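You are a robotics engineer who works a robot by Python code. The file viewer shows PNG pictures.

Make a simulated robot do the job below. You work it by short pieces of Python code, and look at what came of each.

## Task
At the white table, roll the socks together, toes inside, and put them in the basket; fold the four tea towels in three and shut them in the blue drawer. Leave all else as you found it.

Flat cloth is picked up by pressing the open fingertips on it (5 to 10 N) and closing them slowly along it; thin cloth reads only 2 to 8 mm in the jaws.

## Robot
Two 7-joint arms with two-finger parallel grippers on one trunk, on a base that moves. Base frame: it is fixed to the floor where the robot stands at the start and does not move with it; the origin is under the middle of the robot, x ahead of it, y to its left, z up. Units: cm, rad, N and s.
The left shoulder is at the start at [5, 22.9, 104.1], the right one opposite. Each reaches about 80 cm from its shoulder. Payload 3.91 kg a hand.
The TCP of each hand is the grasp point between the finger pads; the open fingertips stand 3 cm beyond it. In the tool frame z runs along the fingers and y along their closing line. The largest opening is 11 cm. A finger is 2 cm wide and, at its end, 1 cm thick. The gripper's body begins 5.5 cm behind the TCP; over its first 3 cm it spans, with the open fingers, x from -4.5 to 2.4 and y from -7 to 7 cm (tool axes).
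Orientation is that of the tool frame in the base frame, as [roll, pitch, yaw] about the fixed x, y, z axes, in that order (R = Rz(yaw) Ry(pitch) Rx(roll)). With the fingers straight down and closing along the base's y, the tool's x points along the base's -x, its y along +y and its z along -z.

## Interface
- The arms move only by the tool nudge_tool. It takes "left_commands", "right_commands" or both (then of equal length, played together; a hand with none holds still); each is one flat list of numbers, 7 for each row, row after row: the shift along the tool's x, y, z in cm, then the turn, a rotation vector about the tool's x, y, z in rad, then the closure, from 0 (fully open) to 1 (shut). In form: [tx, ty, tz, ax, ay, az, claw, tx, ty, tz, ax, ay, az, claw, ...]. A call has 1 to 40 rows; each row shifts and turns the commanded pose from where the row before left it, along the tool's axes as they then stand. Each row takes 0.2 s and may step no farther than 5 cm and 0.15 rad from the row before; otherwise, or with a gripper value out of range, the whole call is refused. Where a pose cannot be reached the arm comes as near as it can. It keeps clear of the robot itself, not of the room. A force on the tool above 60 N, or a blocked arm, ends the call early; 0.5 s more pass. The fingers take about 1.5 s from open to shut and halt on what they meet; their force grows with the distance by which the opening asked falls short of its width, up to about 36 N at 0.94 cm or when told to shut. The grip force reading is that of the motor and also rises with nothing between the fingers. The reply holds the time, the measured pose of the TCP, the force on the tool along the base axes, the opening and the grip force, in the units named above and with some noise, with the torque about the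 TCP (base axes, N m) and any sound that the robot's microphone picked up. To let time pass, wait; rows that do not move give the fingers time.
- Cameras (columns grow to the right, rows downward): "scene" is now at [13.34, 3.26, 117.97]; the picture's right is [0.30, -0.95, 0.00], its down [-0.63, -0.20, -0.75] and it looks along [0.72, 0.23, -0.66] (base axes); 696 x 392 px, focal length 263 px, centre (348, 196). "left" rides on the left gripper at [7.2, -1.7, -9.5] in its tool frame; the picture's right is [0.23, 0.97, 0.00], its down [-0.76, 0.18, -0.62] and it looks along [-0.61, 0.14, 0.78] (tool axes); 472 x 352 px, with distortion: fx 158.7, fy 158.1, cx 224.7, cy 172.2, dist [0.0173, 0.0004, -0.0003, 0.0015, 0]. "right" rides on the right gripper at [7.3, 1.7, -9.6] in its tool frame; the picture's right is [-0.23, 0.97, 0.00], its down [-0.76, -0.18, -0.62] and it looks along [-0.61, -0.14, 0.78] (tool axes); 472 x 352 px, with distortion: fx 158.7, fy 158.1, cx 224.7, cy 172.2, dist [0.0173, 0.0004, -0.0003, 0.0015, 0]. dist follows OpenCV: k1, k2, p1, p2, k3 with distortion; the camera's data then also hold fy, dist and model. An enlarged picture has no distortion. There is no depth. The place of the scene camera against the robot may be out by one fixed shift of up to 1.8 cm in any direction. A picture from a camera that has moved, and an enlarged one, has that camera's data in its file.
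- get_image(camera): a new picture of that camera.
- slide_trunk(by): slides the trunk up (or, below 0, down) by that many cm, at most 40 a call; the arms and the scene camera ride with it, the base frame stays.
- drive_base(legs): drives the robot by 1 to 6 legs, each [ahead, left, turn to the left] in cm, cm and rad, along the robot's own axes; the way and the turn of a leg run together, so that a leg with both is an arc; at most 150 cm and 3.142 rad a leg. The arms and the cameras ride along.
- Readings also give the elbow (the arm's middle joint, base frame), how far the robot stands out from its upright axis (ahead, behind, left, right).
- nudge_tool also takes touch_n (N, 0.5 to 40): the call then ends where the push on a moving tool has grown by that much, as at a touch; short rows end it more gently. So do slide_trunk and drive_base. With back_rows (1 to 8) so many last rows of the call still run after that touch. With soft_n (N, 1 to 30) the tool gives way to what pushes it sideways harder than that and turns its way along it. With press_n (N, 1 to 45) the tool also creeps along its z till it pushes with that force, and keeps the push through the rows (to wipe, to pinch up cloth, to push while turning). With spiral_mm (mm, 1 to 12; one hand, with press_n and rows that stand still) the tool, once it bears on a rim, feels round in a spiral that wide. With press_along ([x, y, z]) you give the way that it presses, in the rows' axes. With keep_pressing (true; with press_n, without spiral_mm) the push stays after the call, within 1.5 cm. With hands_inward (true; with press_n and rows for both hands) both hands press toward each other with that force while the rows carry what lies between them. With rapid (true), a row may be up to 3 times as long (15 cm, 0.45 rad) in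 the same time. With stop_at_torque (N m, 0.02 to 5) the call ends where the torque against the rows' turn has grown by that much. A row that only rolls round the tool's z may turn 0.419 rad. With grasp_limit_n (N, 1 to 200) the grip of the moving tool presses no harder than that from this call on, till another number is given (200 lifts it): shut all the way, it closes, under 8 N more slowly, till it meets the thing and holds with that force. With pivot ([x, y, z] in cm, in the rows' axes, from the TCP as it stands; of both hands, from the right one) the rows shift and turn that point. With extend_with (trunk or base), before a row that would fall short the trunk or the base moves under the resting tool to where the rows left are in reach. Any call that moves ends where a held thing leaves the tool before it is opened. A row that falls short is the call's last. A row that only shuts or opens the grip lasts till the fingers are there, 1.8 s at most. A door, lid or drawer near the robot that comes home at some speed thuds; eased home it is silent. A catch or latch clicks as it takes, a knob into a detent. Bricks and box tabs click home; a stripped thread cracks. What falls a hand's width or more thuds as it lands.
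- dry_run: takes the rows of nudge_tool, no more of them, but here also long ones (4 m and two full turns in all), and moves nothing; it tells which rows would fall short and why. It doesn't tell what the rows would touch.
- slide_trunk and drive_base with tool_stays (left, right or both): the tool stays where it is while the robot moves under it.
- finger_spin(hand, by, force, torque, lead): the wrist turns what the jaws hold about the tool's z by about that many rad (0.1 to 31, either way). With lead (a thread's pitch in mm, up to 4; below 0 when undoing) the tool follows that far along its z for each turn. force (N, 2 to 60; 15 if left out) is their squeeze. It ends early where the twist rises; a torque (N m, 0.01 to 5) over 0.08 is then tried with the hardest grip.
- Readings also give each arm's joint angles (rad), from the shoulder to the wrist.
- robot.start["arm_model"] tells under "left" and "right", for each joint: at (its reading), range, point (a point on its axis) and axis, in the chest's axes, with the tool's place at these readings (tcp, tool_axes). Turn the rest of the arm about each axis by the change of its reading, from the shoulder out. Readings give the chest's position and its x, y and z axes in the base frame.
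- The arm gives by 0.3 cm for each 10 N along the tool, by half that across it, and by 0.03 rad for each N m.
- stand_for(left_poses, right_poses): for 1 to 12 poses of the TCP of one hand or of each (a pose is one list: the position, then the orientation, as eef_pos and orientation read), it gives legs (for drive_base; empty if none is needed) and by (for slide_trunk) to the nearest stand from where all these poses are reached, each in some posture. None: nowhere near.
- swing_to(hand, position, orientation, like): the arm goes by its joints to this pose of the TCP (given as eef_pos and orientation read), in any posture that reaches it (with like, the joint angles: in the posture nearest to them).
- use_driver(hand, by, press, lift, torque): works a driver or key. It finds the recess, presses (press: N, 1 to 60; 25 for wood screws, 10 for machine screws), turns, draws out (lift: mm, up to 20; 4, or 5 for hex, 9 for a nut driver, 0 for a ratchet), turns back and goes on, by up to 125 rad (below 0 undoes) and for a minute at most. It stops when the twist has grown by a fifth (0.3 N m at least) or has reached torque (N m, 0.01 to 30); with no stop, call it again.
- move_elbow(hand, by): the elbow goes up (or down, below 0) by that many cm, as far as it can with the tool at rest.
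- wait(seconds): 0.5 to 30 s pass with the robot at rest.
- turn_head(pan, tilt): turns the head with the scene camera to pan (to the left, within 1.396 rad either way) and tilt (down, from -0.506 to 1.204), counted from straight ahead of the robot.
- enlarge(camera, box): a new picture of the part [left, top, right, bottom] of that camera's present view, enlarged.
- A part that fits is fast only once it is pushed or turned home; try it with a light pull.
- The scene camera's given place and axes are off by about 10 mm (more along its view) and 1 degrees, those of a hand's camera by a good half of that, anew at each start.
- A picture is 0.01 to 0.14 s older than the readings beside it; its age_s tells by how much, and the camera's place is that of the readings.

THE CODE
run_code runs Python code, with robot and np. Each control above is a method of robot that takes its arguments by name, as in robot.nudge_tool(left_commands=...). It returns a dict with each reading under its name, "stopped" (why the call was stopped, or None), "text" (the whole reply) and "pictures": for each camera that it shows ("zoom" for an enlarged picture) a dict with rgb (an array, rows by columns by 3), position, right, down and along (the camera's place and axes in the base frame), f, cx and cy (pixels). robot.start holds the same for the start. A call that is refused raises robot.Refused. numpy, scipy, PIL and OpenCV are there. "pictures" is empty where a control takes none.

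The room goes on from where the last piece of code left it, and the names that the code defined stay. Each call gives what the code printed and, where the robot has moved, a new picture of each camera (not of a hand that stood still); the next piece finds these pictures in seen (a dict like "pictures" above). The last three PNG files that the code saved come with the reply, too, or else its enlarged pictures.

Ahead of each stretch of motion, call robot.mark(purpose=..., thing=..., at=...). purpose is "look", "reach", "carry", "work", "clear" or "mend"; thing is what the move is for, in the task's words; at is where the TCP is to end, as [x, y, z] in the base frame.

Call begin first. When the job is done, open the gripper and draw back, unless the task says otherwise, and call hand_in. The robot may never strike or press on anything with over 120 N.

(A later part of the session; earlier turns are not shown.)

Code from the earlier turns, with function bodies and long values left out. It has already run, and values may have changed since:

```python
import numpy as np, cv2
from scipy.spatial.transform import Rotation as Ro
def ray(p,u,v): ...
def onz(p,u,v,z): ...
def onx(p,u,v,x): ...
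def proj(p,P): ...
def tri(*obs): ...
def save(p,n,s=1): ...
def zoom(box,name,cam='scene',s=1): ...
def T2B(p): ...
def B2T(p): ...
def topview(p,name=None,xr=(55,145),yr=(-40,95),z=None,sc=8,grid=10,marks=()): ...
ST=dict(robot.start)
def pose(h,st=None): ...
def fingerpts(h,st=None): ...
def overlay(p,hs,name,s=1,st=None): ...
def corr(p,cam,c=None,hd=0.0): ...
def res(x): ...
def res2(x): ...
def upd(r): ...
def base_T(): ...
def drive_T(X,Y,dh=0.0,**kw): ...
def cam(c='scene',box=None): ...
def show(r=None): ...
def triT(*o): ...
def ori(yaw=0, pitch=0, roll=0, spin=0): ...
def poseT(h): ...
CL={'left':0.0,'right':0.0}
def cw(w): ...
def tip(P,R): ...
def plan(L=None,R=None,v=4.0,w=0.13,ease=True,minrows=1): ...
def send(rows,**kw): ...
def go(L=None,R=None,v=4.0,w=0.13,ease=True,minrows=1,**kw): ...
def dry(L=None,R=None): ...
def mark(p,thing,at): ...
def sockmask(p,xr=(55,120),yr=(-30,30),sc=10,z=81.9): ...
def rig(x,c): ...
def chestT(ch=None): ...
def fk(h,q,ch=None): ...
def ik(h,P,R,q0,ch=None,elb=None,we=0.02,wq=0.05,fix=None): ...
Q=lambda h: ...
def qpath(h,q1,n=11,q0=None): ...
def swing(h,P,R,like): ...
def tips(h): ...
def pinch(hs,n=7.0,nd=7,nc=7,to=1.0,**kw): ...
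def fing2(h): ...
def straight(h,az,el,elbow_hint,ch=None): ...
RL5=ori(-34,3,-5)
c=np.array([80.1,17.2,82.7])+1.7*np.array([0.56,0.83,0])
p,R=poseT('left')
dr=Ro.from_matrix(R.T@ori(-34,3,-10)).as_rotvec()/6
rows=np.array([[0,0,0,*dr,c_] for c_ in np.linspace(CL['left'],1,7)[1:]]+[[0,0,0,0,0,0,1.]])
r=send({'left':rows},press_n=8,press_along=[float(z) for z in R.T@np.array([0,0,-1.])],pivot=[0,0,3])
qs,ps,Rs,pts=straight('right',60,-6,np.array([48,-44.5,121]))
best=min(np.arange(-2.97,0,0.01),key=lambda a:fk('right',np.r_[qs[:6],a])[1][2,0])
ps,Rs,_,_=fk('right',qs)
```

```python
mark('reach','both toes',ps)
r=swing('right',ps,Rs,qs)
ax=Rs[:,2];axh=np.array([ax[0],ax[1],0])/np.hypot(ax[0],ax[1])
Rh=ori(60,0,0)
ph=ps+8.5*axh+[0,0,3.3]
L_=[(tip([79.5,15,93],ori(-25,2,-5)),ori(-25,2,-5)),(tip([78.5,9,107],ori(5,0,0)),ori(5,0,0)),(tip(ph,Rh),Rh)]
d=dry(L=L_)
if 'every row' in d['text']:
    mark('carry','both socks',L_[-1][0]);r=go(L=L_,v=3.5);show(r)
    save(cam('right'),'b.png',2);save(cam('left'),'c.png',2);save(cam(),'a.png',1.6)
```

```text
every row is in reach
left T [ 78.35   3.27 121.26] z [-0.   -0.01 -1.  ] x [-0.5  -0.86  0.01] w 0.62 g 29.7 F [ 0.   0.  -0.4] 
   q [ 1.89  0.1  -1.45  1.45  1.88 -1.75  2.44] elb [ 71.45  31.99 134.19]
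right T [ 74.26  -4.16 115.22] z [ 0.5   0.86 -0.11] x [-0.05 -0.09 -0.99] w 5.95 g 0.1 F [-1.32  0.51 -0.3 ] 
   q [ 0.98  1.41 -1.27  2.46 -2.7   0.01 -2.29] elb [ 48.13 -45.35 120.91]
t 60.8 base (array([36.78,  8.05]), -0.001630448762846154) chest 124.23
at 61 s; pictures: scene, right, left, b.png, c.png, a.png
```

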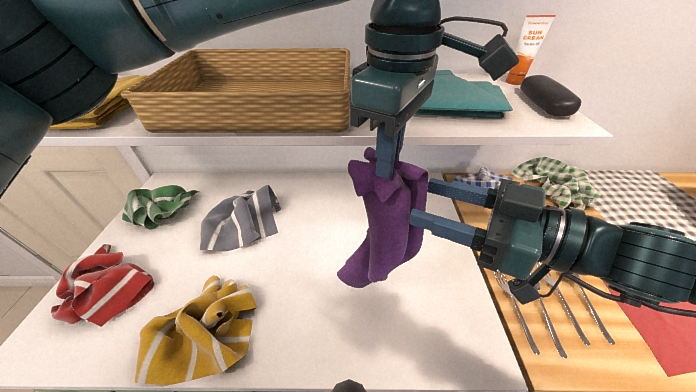

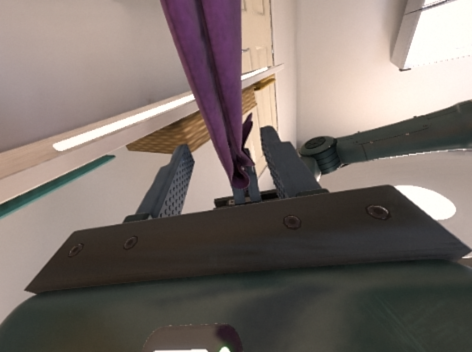

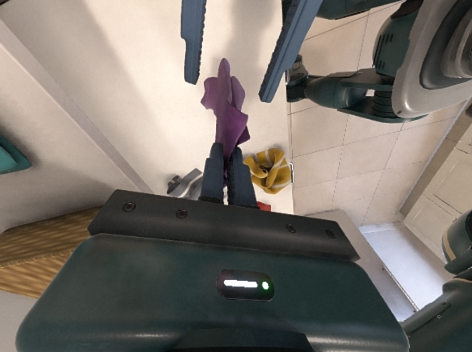

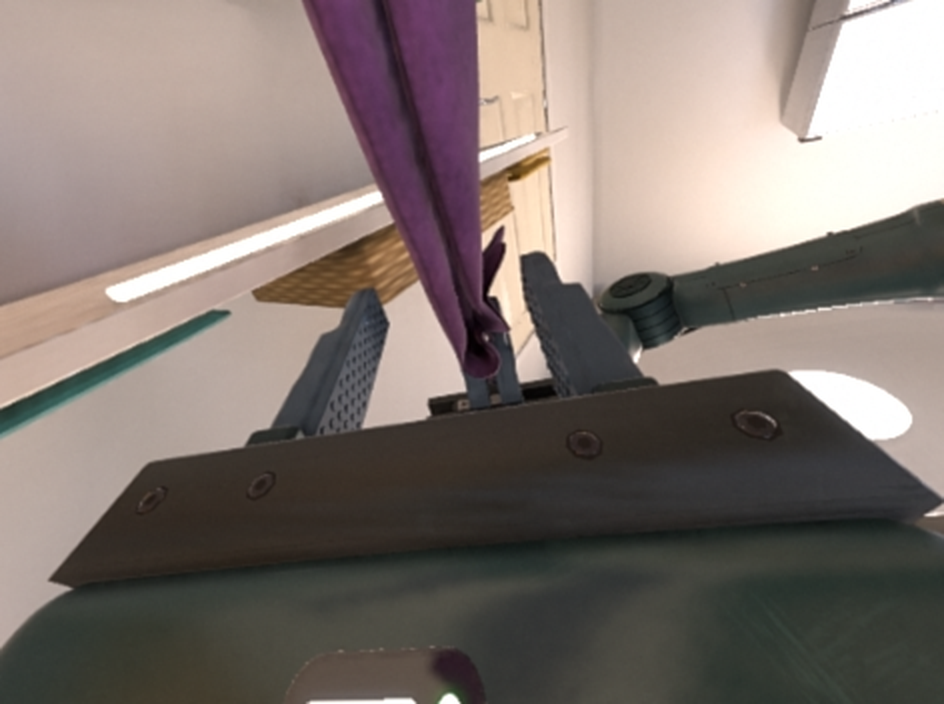

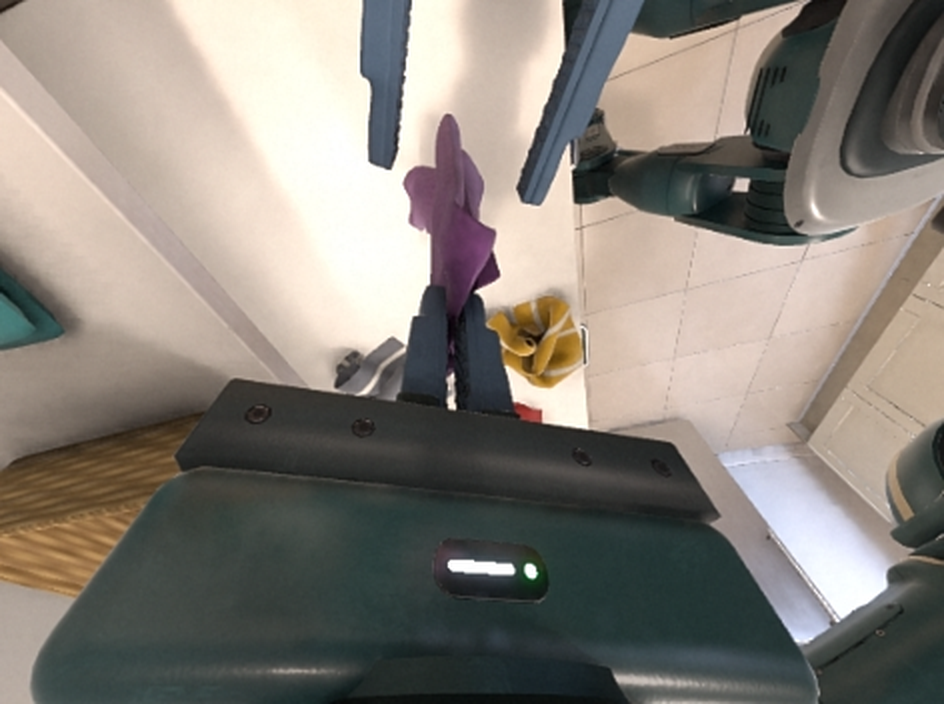

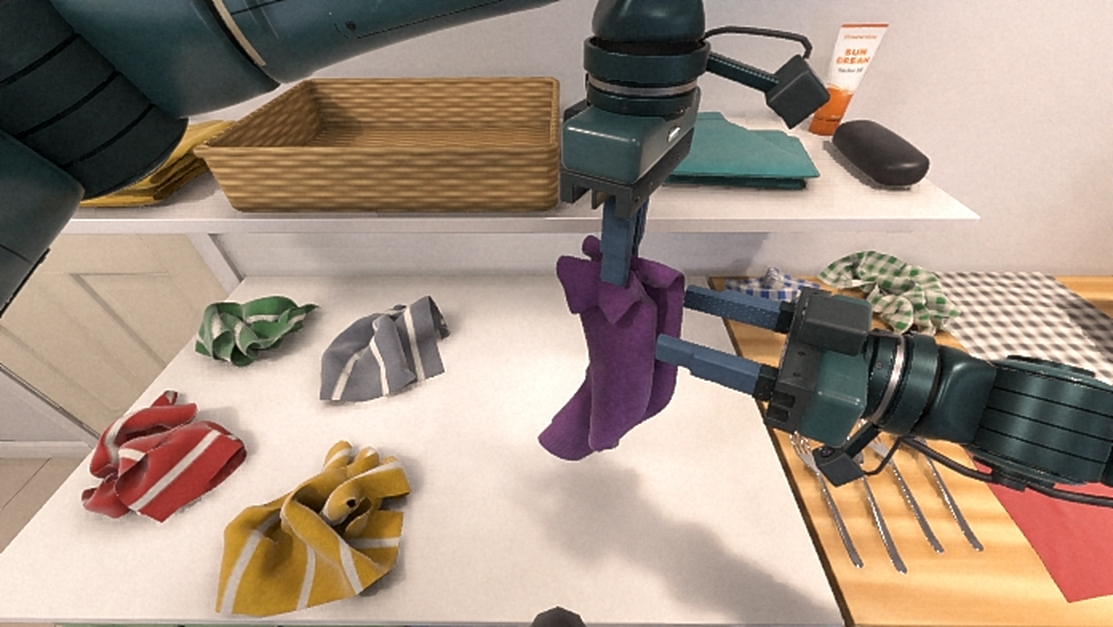

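```python
def planeview(p,name,O,U,Vv,ur,vr,sc=16,grid=2,marks=()):
    us=np.arange(ur[0],ur[1],1/sc)[::-1];vs=np.arange(vr[1],vr[0],-1/sc);A,B=np.meshgrid(us,vs)
    P=T2B(O+A.ravel()[:,None]*U+B.ravel()[:,None]*Vv);uv=proj(p,P).astype(np.float32).reshape(A.shape+(2,))
    im=cv2.remap(np.ascontiguousarray(p['rgb']),uv[...,0],uv[...,1],cv2.INTER_CUBIC);ov=im.copy()
    for a in range(int(ur[0]),int(ur[1])+1):
        if a%grid==0:u=int((ur[1]-a)*sc);cv2.line(ov,(u,0),(u,im.shape[0]),(0,200,255),1);cv2.putText(im,str(a),(u+2,12),0,0.4,(0,0,255),1)
    for b in range(int(vr[0]),int(vr[1])+1):
        if b%grid==0:v=int((vr[1]-b)*sc);cv2.line(ov,(0,v),(im.shape[1],v),(0,200,255),1);cv2.putText(im,str(b),(2,v-2),0,0.4,(0,0,255),1)
    im=cv2.addWeighted(im,0.7,ov,0.3,0);save(im,name)
z=cam(box=[290,130,500,300]);save(z,'a.png',1.6)
planeview(z,'b.png',tips('left'),axh,np.array([0,0,1.]),(-14,12),(-40,8),sc=18)
```

```text
at 63 s; pictures: a.png, b.png
```

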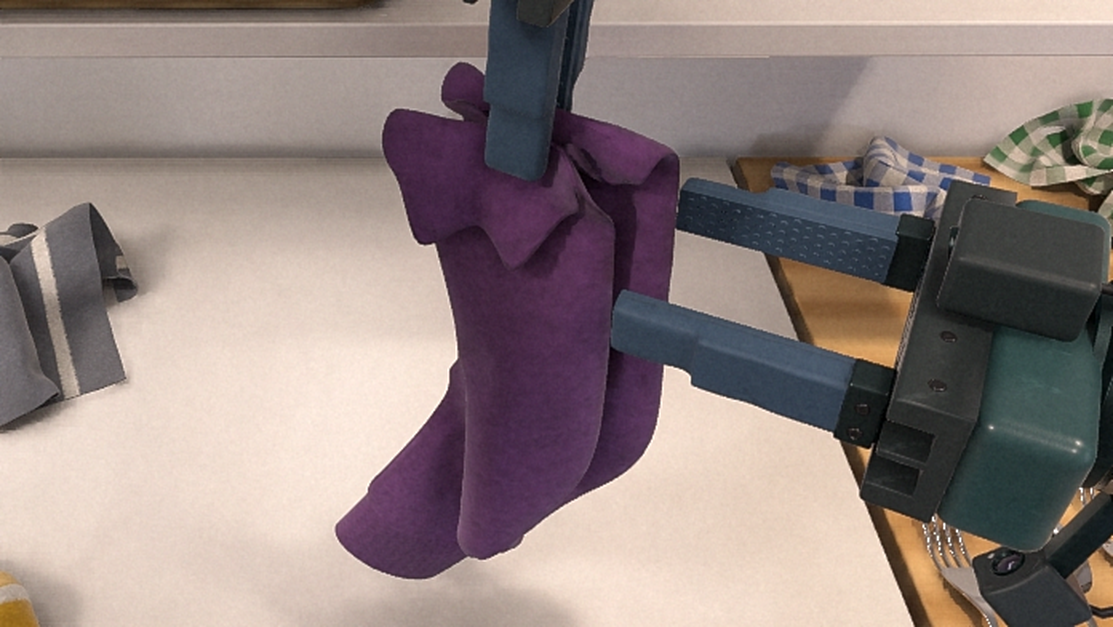

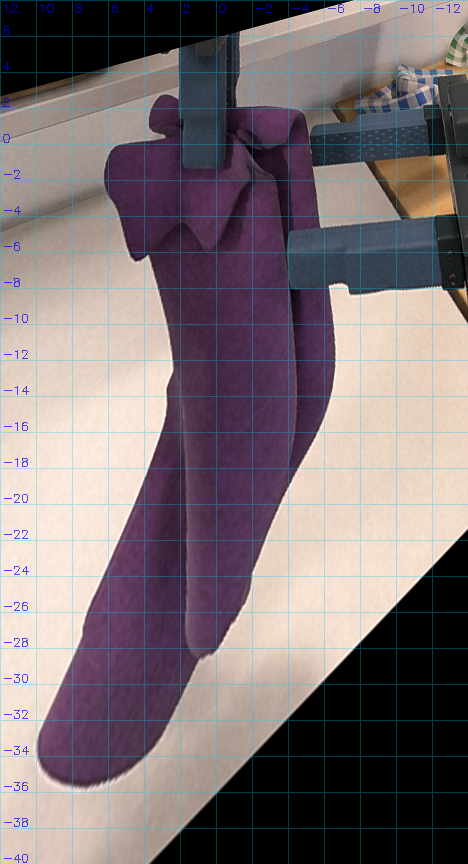

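```python
pR,RRn=poseT('right')
ph2=pR+1.1*axh+[0,0,2.5]
d=dry(L=[(tip(ph2,Rh),Rh)])
if 'every row' in d['text']:
    mark('carry','both socks',tip(ph2,Rh));r=go(L=[(tip(ph2,Rh),Rh)],v=1.6)
    mark('reach','both toes',pR)
    r=send({'right':np.array([[0,0,0,0,0,0,1.]])},grasp_limit_n=10);show(r)
    save(cam('right'),'b.png',2);save(cam('left'),'c.png',2);save(cam(box=[330,130,540,300]),'a.png',1.6)
```

```text
every row is in reach
left T [ 74.99  -3.17 120.66] z [ 0.01 -0.   -1.  ] x [-0.49 -0.87 -0.  ] w 0.62 g 29.6 F [ 2.11 -1.52 -0.1 ] 
   q [ 1.9  -0.08 -1.44  1.38  1.87 -1.72  2.56] elb [ 71.03  26.23 134.4 ]
right T [ 74.19  -4.15 115.21] z [ 0.5   0.86 -0.11] x [-0.05 -0.09 -0.99] w 0.62 g 11.0 F [-3.28  2.21 -0.8 ] 
   q [ 1.    1.41 -1.28  2.46 -2.7   0.   -2.29] elb [ 48.23 -45.39 121.01]
t 70.4 base (array([36.78,  8.05]), -0.001630448762846154) chest 124.23
at 71 s; pictures: scene, right, left, b.png, c.png, a.png
```

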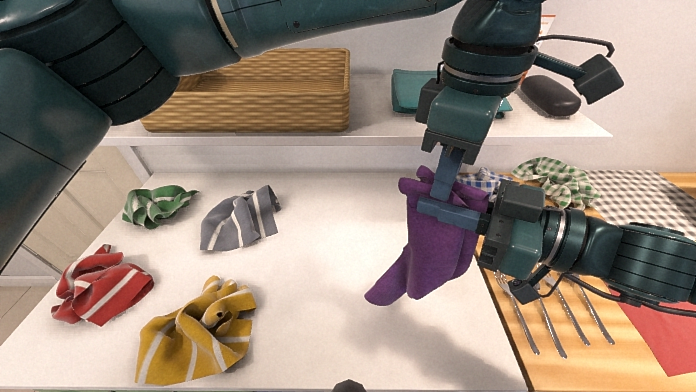

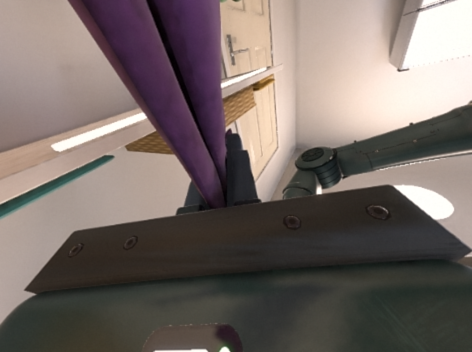

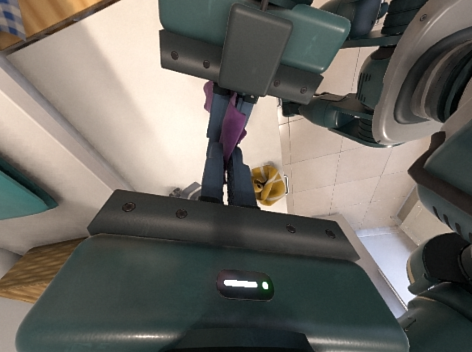

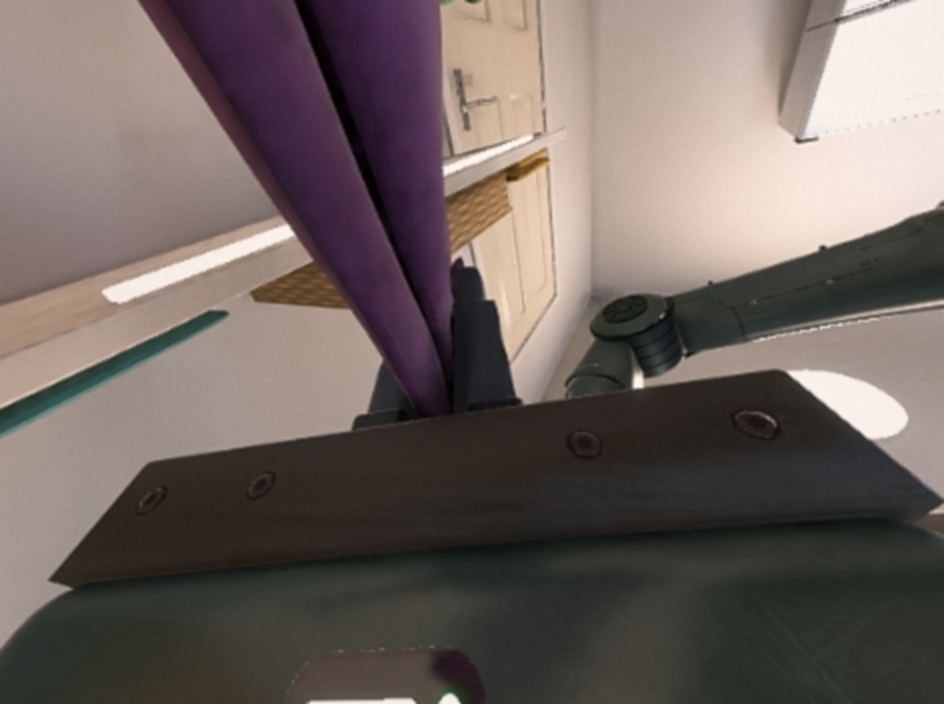

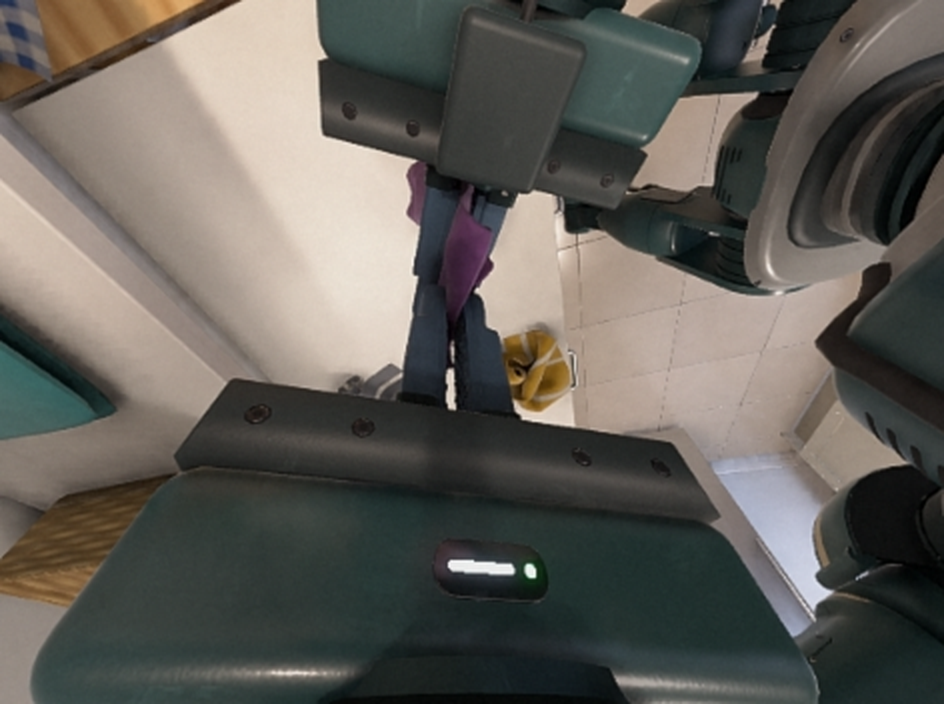

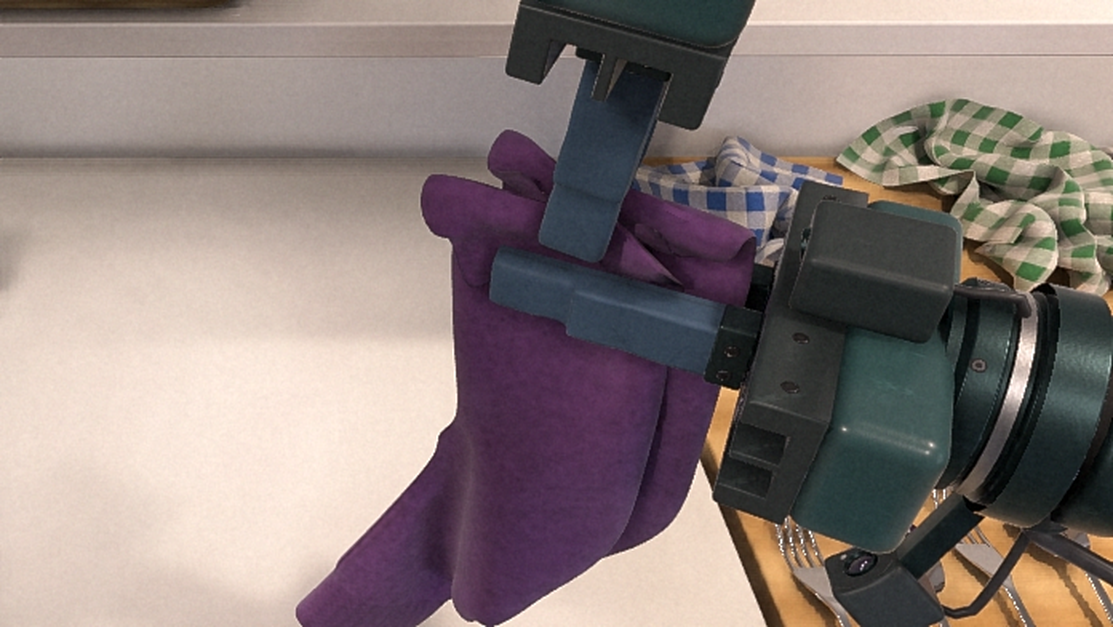

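```python
p=tips('left');Rw=ori(60,0,-35)
L_=[(None,None,cw(3)),(tip(p+[0.8,1.5,4],Rh),Rh,cw(4.5)),(tip([77,12,120],ori(60,0,-15)),ori(60,0,-15),cw(7)),(tip([74,22,110],Rw),Rw,cw(9))]
d=dry(L=L_)
if 'every row' in d['text']:
    mark('clear','both toes',L_[-1][0]);r=go(L=L_,v=3.5);show(r)
print(robot.dry_run(right_commands=[0,0,0,0,0,0.3,1.]*37)['text'])
save(cam(box=[330,130,540,300]),'a.png',1.6)
```

```text
left hand would fall short: row 11 (row 11: joint 4 at its end (1 is at the shoulder); short by 1.3 cm and 0.035 rad; the last pose is in reach with the trunk moved by -5.0 cm; with extend_with the robot looks for a place from which the rows are in reach)
right hand would fall short: row 37 (row 37: joint 5, 7 at its end (1 is at the shoulder); short by 0.1 cm and 0.244 rad; another posture of the arm reaches the last pose; with extend_with the robot looks for a place from which the rows are in reach)
at 73 s; pictures: scene, a.png
```

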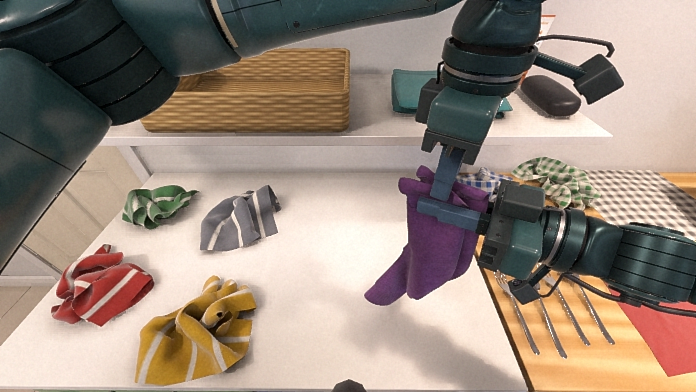

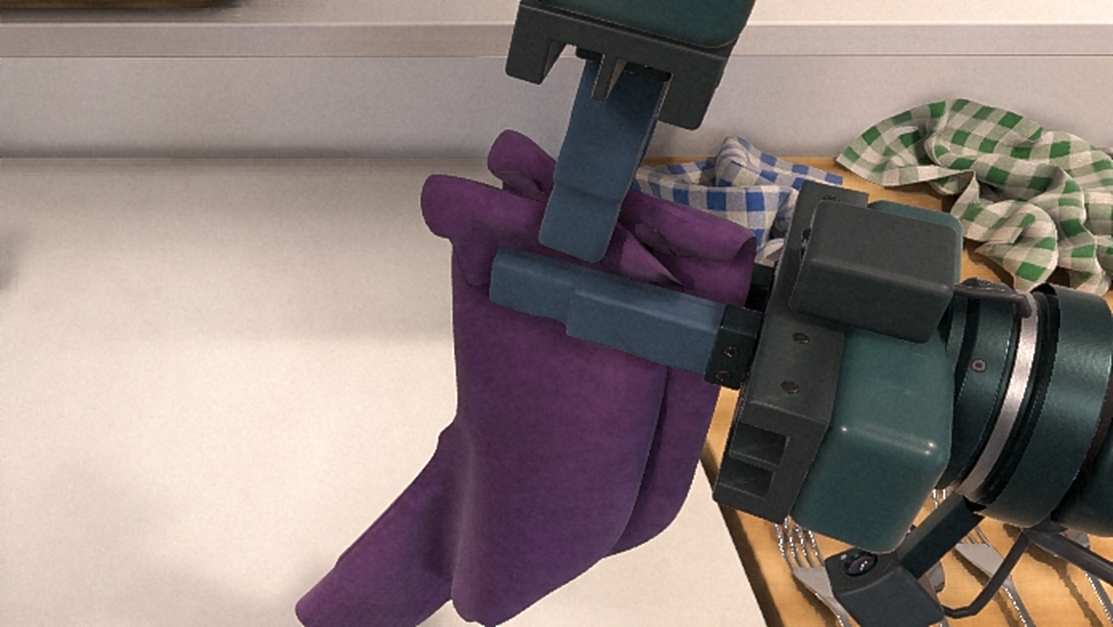

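```python
Rw=ori(60,0,-30)
L_=[(None,None,cw(3)),(tip(p+[0.8,1.5,4],Rh),Rh,cw(4.5)),(tip([78,10,120],ori(60,0,-12)),ori(60,0,-12),cw(7)),(tip([80,19,108],Rw),Rw,cw(9))]
d=dry(L=L_)
if 'every row' in d['text']:
    mark('clear','both toes',L_[-1][0]);r=go(L=L_,v=3.5)
    mark('work','roll the socks',poseT('right')[0])
    r=send({'right':np.array([[0,0,0,0,0,a,1.] for a in [0.1,0.2]+[0.25]*16+[0.15]])});show(r)
    save(cam(box=[330,130,540,300]),'a.png',1.6);save(cam('right'),'b.png',2);save(cam('left'),'c.png',2)
```

```text
every row is in reach
left T [ 78.62  19.78 110.68] z [ 0.43 -0.24 -0.87] x [-0.5  -0.87 -0.  ] w 8.86 g 0.1 F [-0.05 -0.19 -1.5 ] 
   q [ 1.71  0.89 -1.62  2.28  1.27 -1.24  2.5 ] elb [ 62.93  53.58 127.21]
right T [ 74.27  -4.18 115.23] z [ 0.5   0.86 -0.11] x [ 0.85 -0.46  0.26] w 0.58 g 10.3 F [-0.73  0.38 -0.8 ] 
   q [ 0.97  1.41 -1.25  2.45 -0.37  0.01 -0.17] elb [ 48.16 -45.25 120.91]
t 82.8 base (array([36.78,  8.05]), -0.001630448762846154) chest 124.34
at 83 s; pictures: scene, right, left, a.png, b.png, c.png
```

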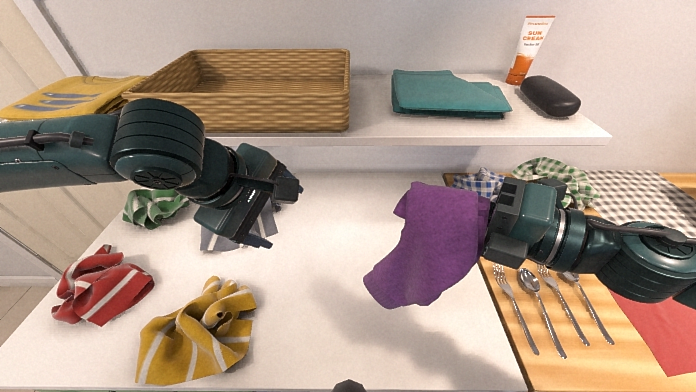

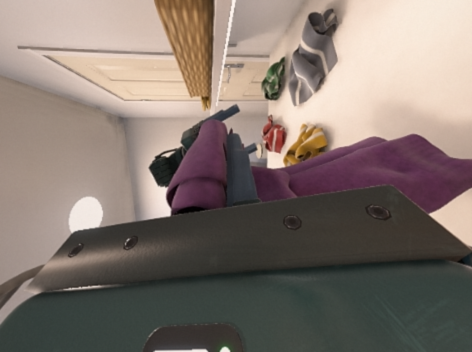

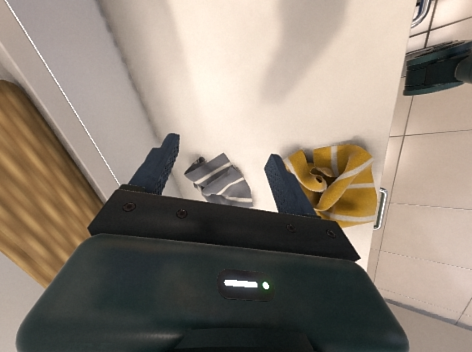

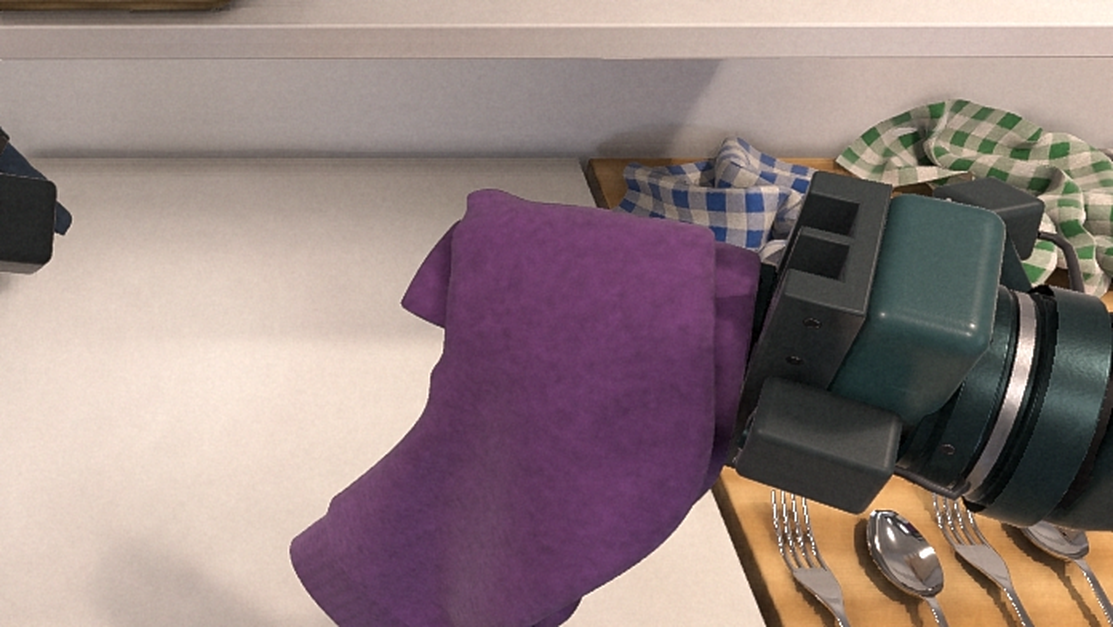

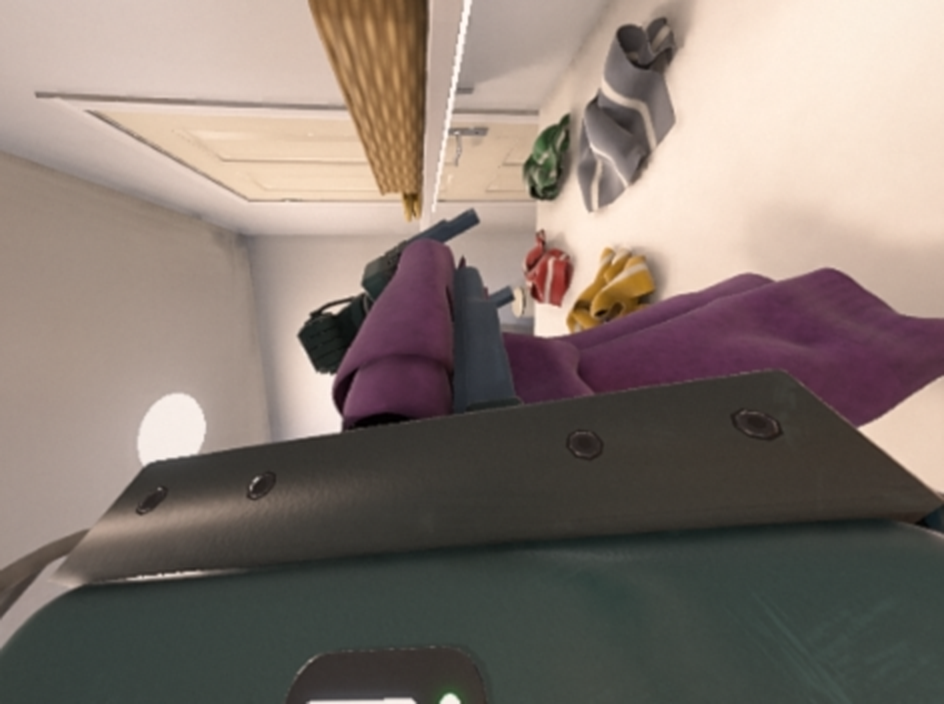

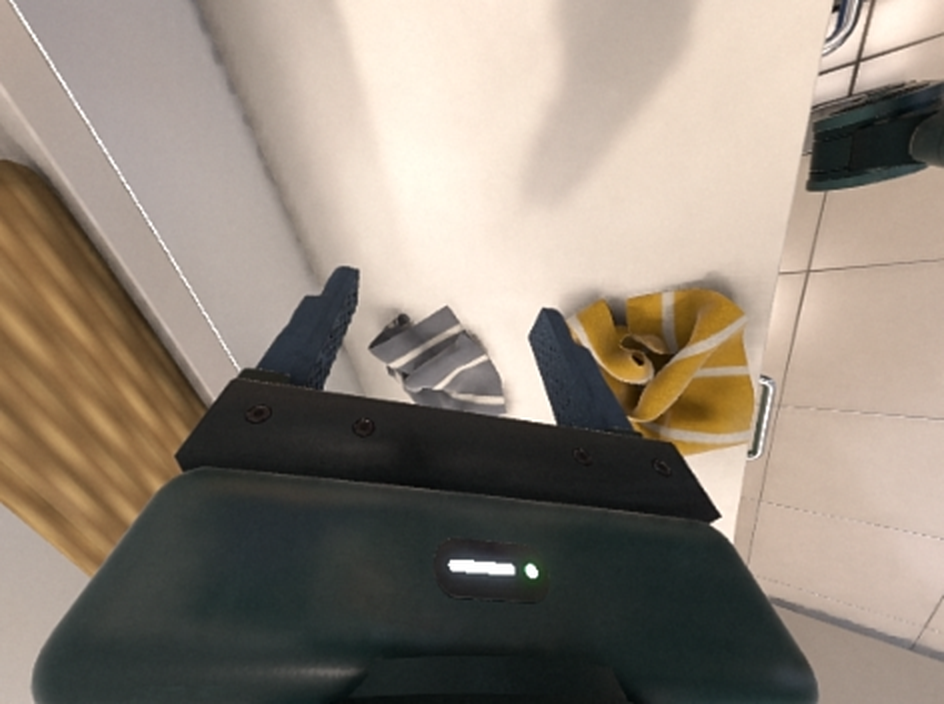

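```python
z=cam(box=[330,150,560,330]);nrm=np.array([-axh[1],axh[0],0])
planeview(z,'b.png',poseT('right')[0]+1.8*nrm,axh,np.array([0,0,1.]),(-10,18),(-32,6),sc=20)
for az,el,eh in [(60,12,[50,-40,108]),(60,20,[50,-34,100]),(55,20,[52,-30,98]),(60,25,[52,-26,96]),(60,15,[54,-28,98])]:
    q,p,Rm,pts=straight('right',az,el,np.array(eh));print(az,el,q,'tcp',p,'el',pts[3],'x',Rm[:,0])
```

```text
60 12 [ 0.36  0.99 -0.7   2.37  0.    0.    0.  ] tcp [ 75.59   0.7  117.03] el [ 50.05 -40.15 107.9 ] x [ 0.79 -0.32 -0.53]
60 20 [ 0.25  0.68 -0.74  2.32  0.    0.    0.  ] tcp [ 74.23   6.13 115.94] el [ 49.81 -33.53 100.6 ] x [ 0.7  -0.11 -0.71]
55 20 [ 0.3   0.54 -0.75  2.13  0.    0.    0.  ] tcp [ 79.46   7.86 113.91] el [ 51.75 -29.62  98.66] x [ 0.65 -0.12 -0.75]
60 25 [ 0.29  0.4  -0.84  2.16  0.    0.    0.  ] tcp [ 75.18  12.88 115.93] el [ 51.73 -25.69  96.79] x [ 0.62  0.06 -0.78]
60 15 [ 0.38  0.48 -0.92  2.02  0.    0.    0.  ] tcp [ 78.65  13.03 109.59] el [ 53.77 -27.75  98.5 ] x [ 0.6  -0.1  -0.79]
at 83 s; pictures: b.png
```

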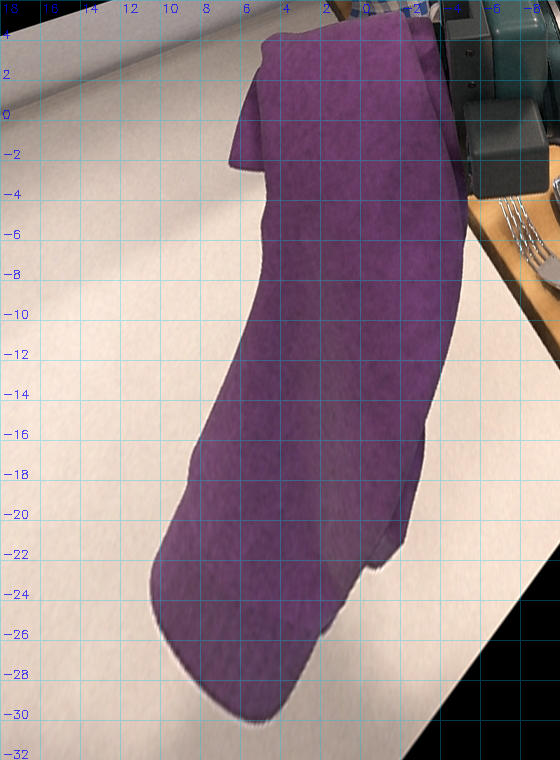

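```python
q2,p,Rm,pts=straight('right',50,18,np.array([47,-33,100]));q2[4]=1.0;q2[6]=1.1
p2,R2,_,_=fk('right',q2);print(q2,p2);qpath('right',q2,4)
mark('work','roll the socks',p2)
r=swing('right',p2,R2,q2);show(r)
z=cam(box=[310,130,540,310]);save(z,'a.png',1.6);save(cam('right'),'c.png',2)
ax=poseT('right')[1][:,2];axh=np.array([ax[0],ax[1],0])/np.hypot(ax[0],ax[1]);nrm=np.array([-axh[1],axh[0],0])
planeview(z,'b.png',poseT('right')[0]+2.2*nrm,axh,np.array([0,0,1.]),(-10,18),(-28,8),sc=20)
```

```text
[ 0.13  0.66 -0.59  2.25  1.    0.    1.1 ] [ 78.27   2.05 113.3 ]
0.0 tcp [ 74.32  -4.15 115.27] z [ 0.5   0.86 -0.11] wr [ 64.9  -20.53 117.26] el [ 48.23 -45.28 120.94]
0.33 tcp [ 74.55   0.73 114.89] z [0.43 0.9  0.03] wr [ 66.43 -16.44 114.27] el [ 51.84 -42.73 114.21]
0.67 tcp [ 75.78   3.1  114.88] z [0.46 0.86 0.2 ] wr [ 66.94 -13.29 111.13] el [ 51.44 -38.62 106.43]
1.0 tcp [ 78.27   2.05 113.3 ] z [0.61 0.73 0.31] wr [ 66.65 -11.79 107.43] el [ 47.07 -33.24  99.67]
Traceback (most recent call last):
  File "code37", line 5, in <module>
    r=swing('right',p2,R2,q2);show(r)
  File "code18", line 3, in swing
    r=upd(robot.swing_to(hand=h,position=[float(z) for z in T2B(P)],orientation=[float(z) for z in Ro.from_matrix(RT@R).as_euler('xyz')],like=[float(z) for z in like]))
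          ~~~~~~~~~~~~~~^^^^^^^^^^^^^^^^^^^^^^^^^^^^^^^^^^^^^^^^^^^^^^^^^^^^^^^^^^^^^^^^^^^^^^^^^^^^^^^^^^^^^^^^^^^^^^^^^^^^^^^^^^^^^^^^^^^^^^^^^^^^^^^^^^^^^^^^^^^^^^^
Refused: it found no way there; nothing moved
at 83 s; pictures: scene
```

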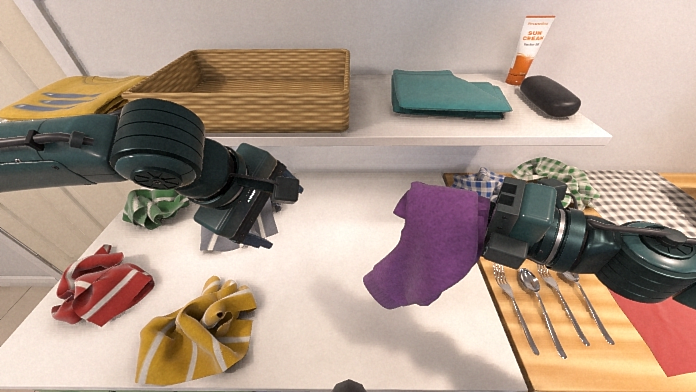

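```python
def qrows(h,qa,qb,n,claw):
    P=[];Qs=[]
    for a in np.linspace(0,1,n+1):
        p,Rm,_,_=fk(h,qa+(qb-qa)*a);U,_,Vt=np.linalg.svd(Rm);P.append(p);Qs.append(U@Vt)
    return np.array([np.r_[Qs[i].T@(P[i+1]-P[i]),Ro.from_matrix(Qs[i].T@Qs[i+1]).as_rotvec(),claw] for i in range(n)])
q2,p,Rm,pts=straight('right',50,18,np.array([45,-35,101]));q2[4]=0.6;q2[6]=0.7
rw=qrows('right',Q('right'),q2,18,1.);print(fk('right',q2)[0],np.linalg.norm(rw[:,3:6],axis=1).max(),rw[:,5].sum())
rest=np.array([[0,0,0,0,0,0.25,1.]]*20)
print(robot.dry_run(right_commands=np.r_[rw,rest].ravel().tolist())['text'])
```

```text
[ 76.26   0.11 114.52] 0.1414104426085251 2.369406530154823
right hand would fall short: row 37, 38 (row 37: joint 5, 7 at its end (1 is at the shoulder); short by 0.3 cm and 0.157 rad; another posture of the arm reaches the last pose; with extend_with the robot looks for a place from which the rows are in reach)
at 83 s; pictures: scene
```

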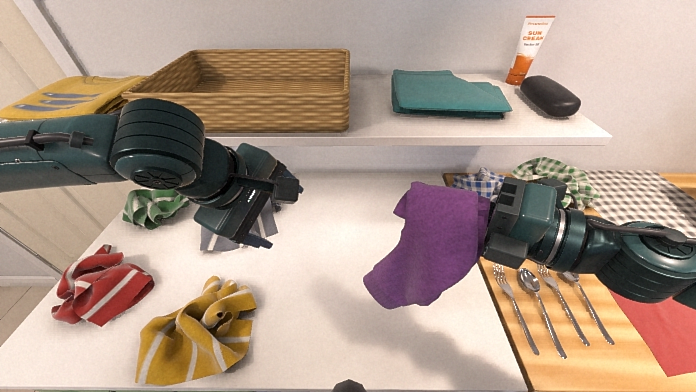

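```python
mark('work','roll the socks',fk('right',q2)[0])
r=send({'right':np.r_[rw,rest[:4]]});show(r)
def rollview(box=[310,130,540,310]):
    global ax,axh,nrm
    z=cam(box=box);save(z,'a.png',1.6);save(cam('right'),'c.png',2)
    ax=poseT('right')[1][:,2];axh=np.array([ax[0],ax[1],0])/np.hypot(ax[0],ax[1]);nrm=np.array([-axh[1],axh[0],0])
    planeview(z,'b.png',poseT('right')[0]+2.2*nrm,axh,np.array([0,0,1.]),(-10,18),(-28,8),sc=20)
rollview()
```

```text
left T [ 78.62  19.78 110.68] z [ 0.43 -0.24 -0.87] x [-0.5  -0.87 -0.  ] w 8.86 g 0.0 F [ 0.05 -0.22 -1.5 ] 
   q [ 1.71  0.89 -1.62  2.28  1.27 -1.24  2.5 ] elb [ 62.93  53.58 127.21]
right T [ 76.08   0.02 114.58] z [0.61 0.73 0.31] x [-0.77  0.64  0.03] w 0.58 g 9.8 F [-1.12  0.47 -0.7 ] 
   q [ 0.04  0.74 -0.51  2.35  1.07  0.    1.23] elb [ 44.87 -35.14 100.79]
t 88.7 base (array([36.78,  8.05]), -0.001630448762846154) chest 124.34
at 89 s; pictures: scene, right, a.png, c.png, b.png
```

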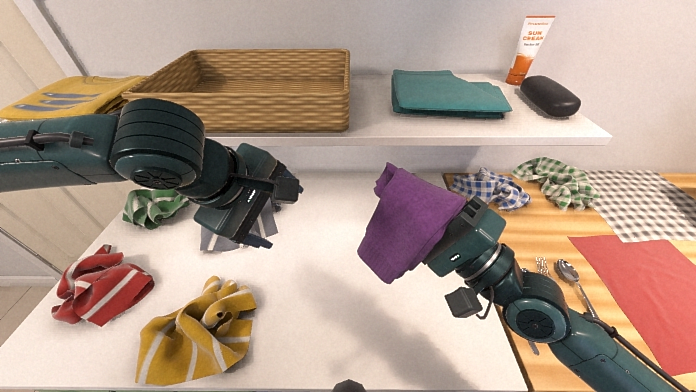

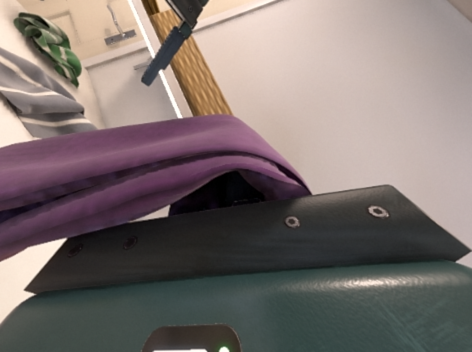

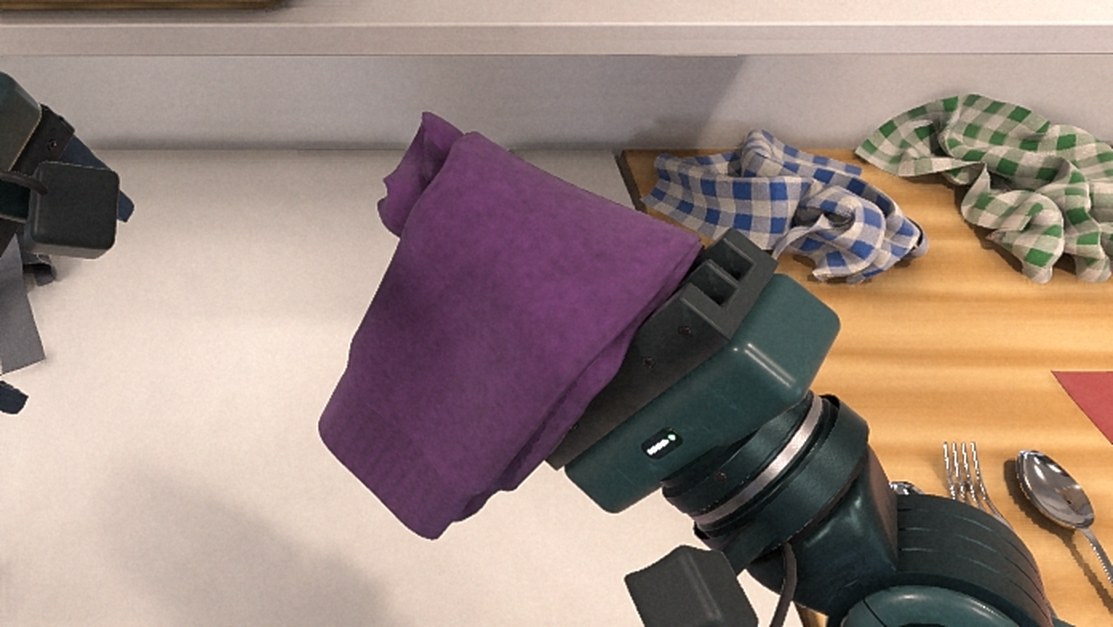

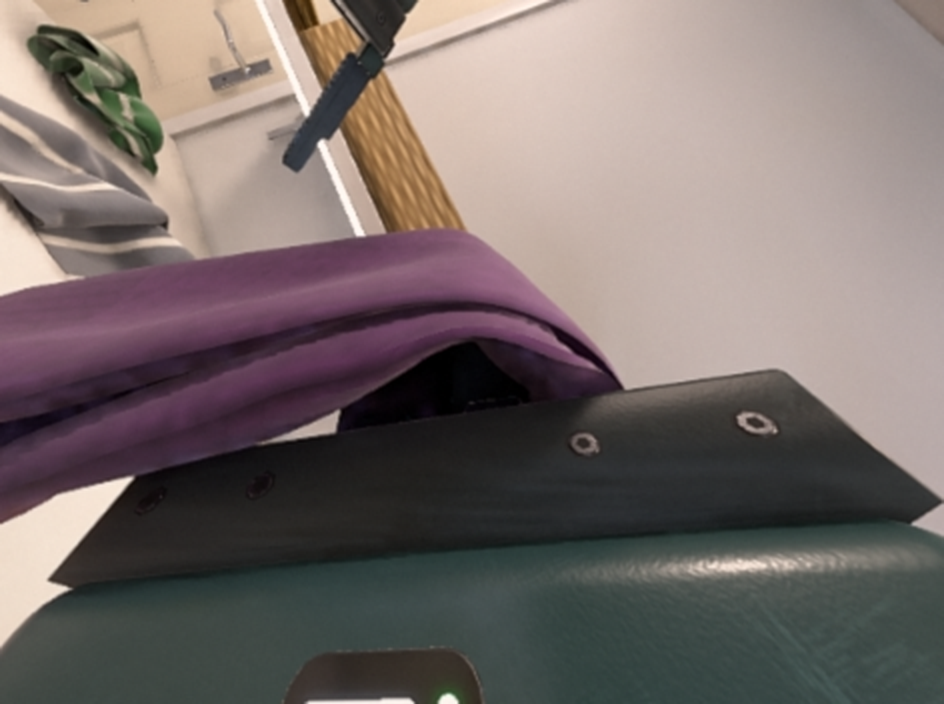

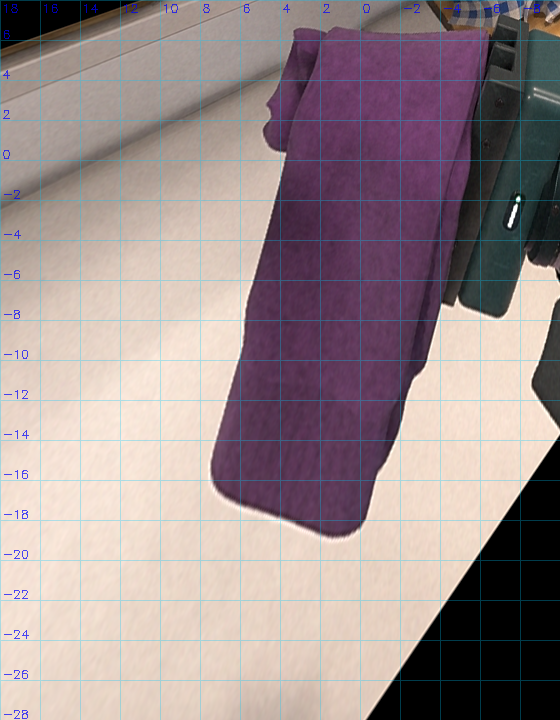

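```python
r=send({'right':np.array([[0,0,0,0,0,a,1.] for a in [0.12]+[0.25]*13+[0.1]])});show(r)
rollview()
```

```text
left T [ 78.61  19.8  110.67] z [ 0.43 -0.24 -0.87] x [-0.5  -0.87 -0.  ] w 8.86 g 0.0 F [ 0.07 -0.12 -1.3 ] 
   q [ 1.72  0.89 -1.61  2.28  1.28 -1.24  2.5 ] elb [ 62.93  53.58 127.21]
right T [ 76.06   0.13 114.48] z [0.62 0.72 0.31] x [ 0.48 -0.66  0.59] w 0.55 g 9.7 F [-1.32  0.51 -0.6 ] 
   q [-0.18 -0.05 -0.03  2.35  1.39 -0.83  3.01] elb [ 38.46 -13.5   93.29]
t 92.4 base (array([36.78,  8.05]), -0.001630448762846154) chest 124.13
at 92 s; pictures: scene, right, a.png, c.png, b.png
```

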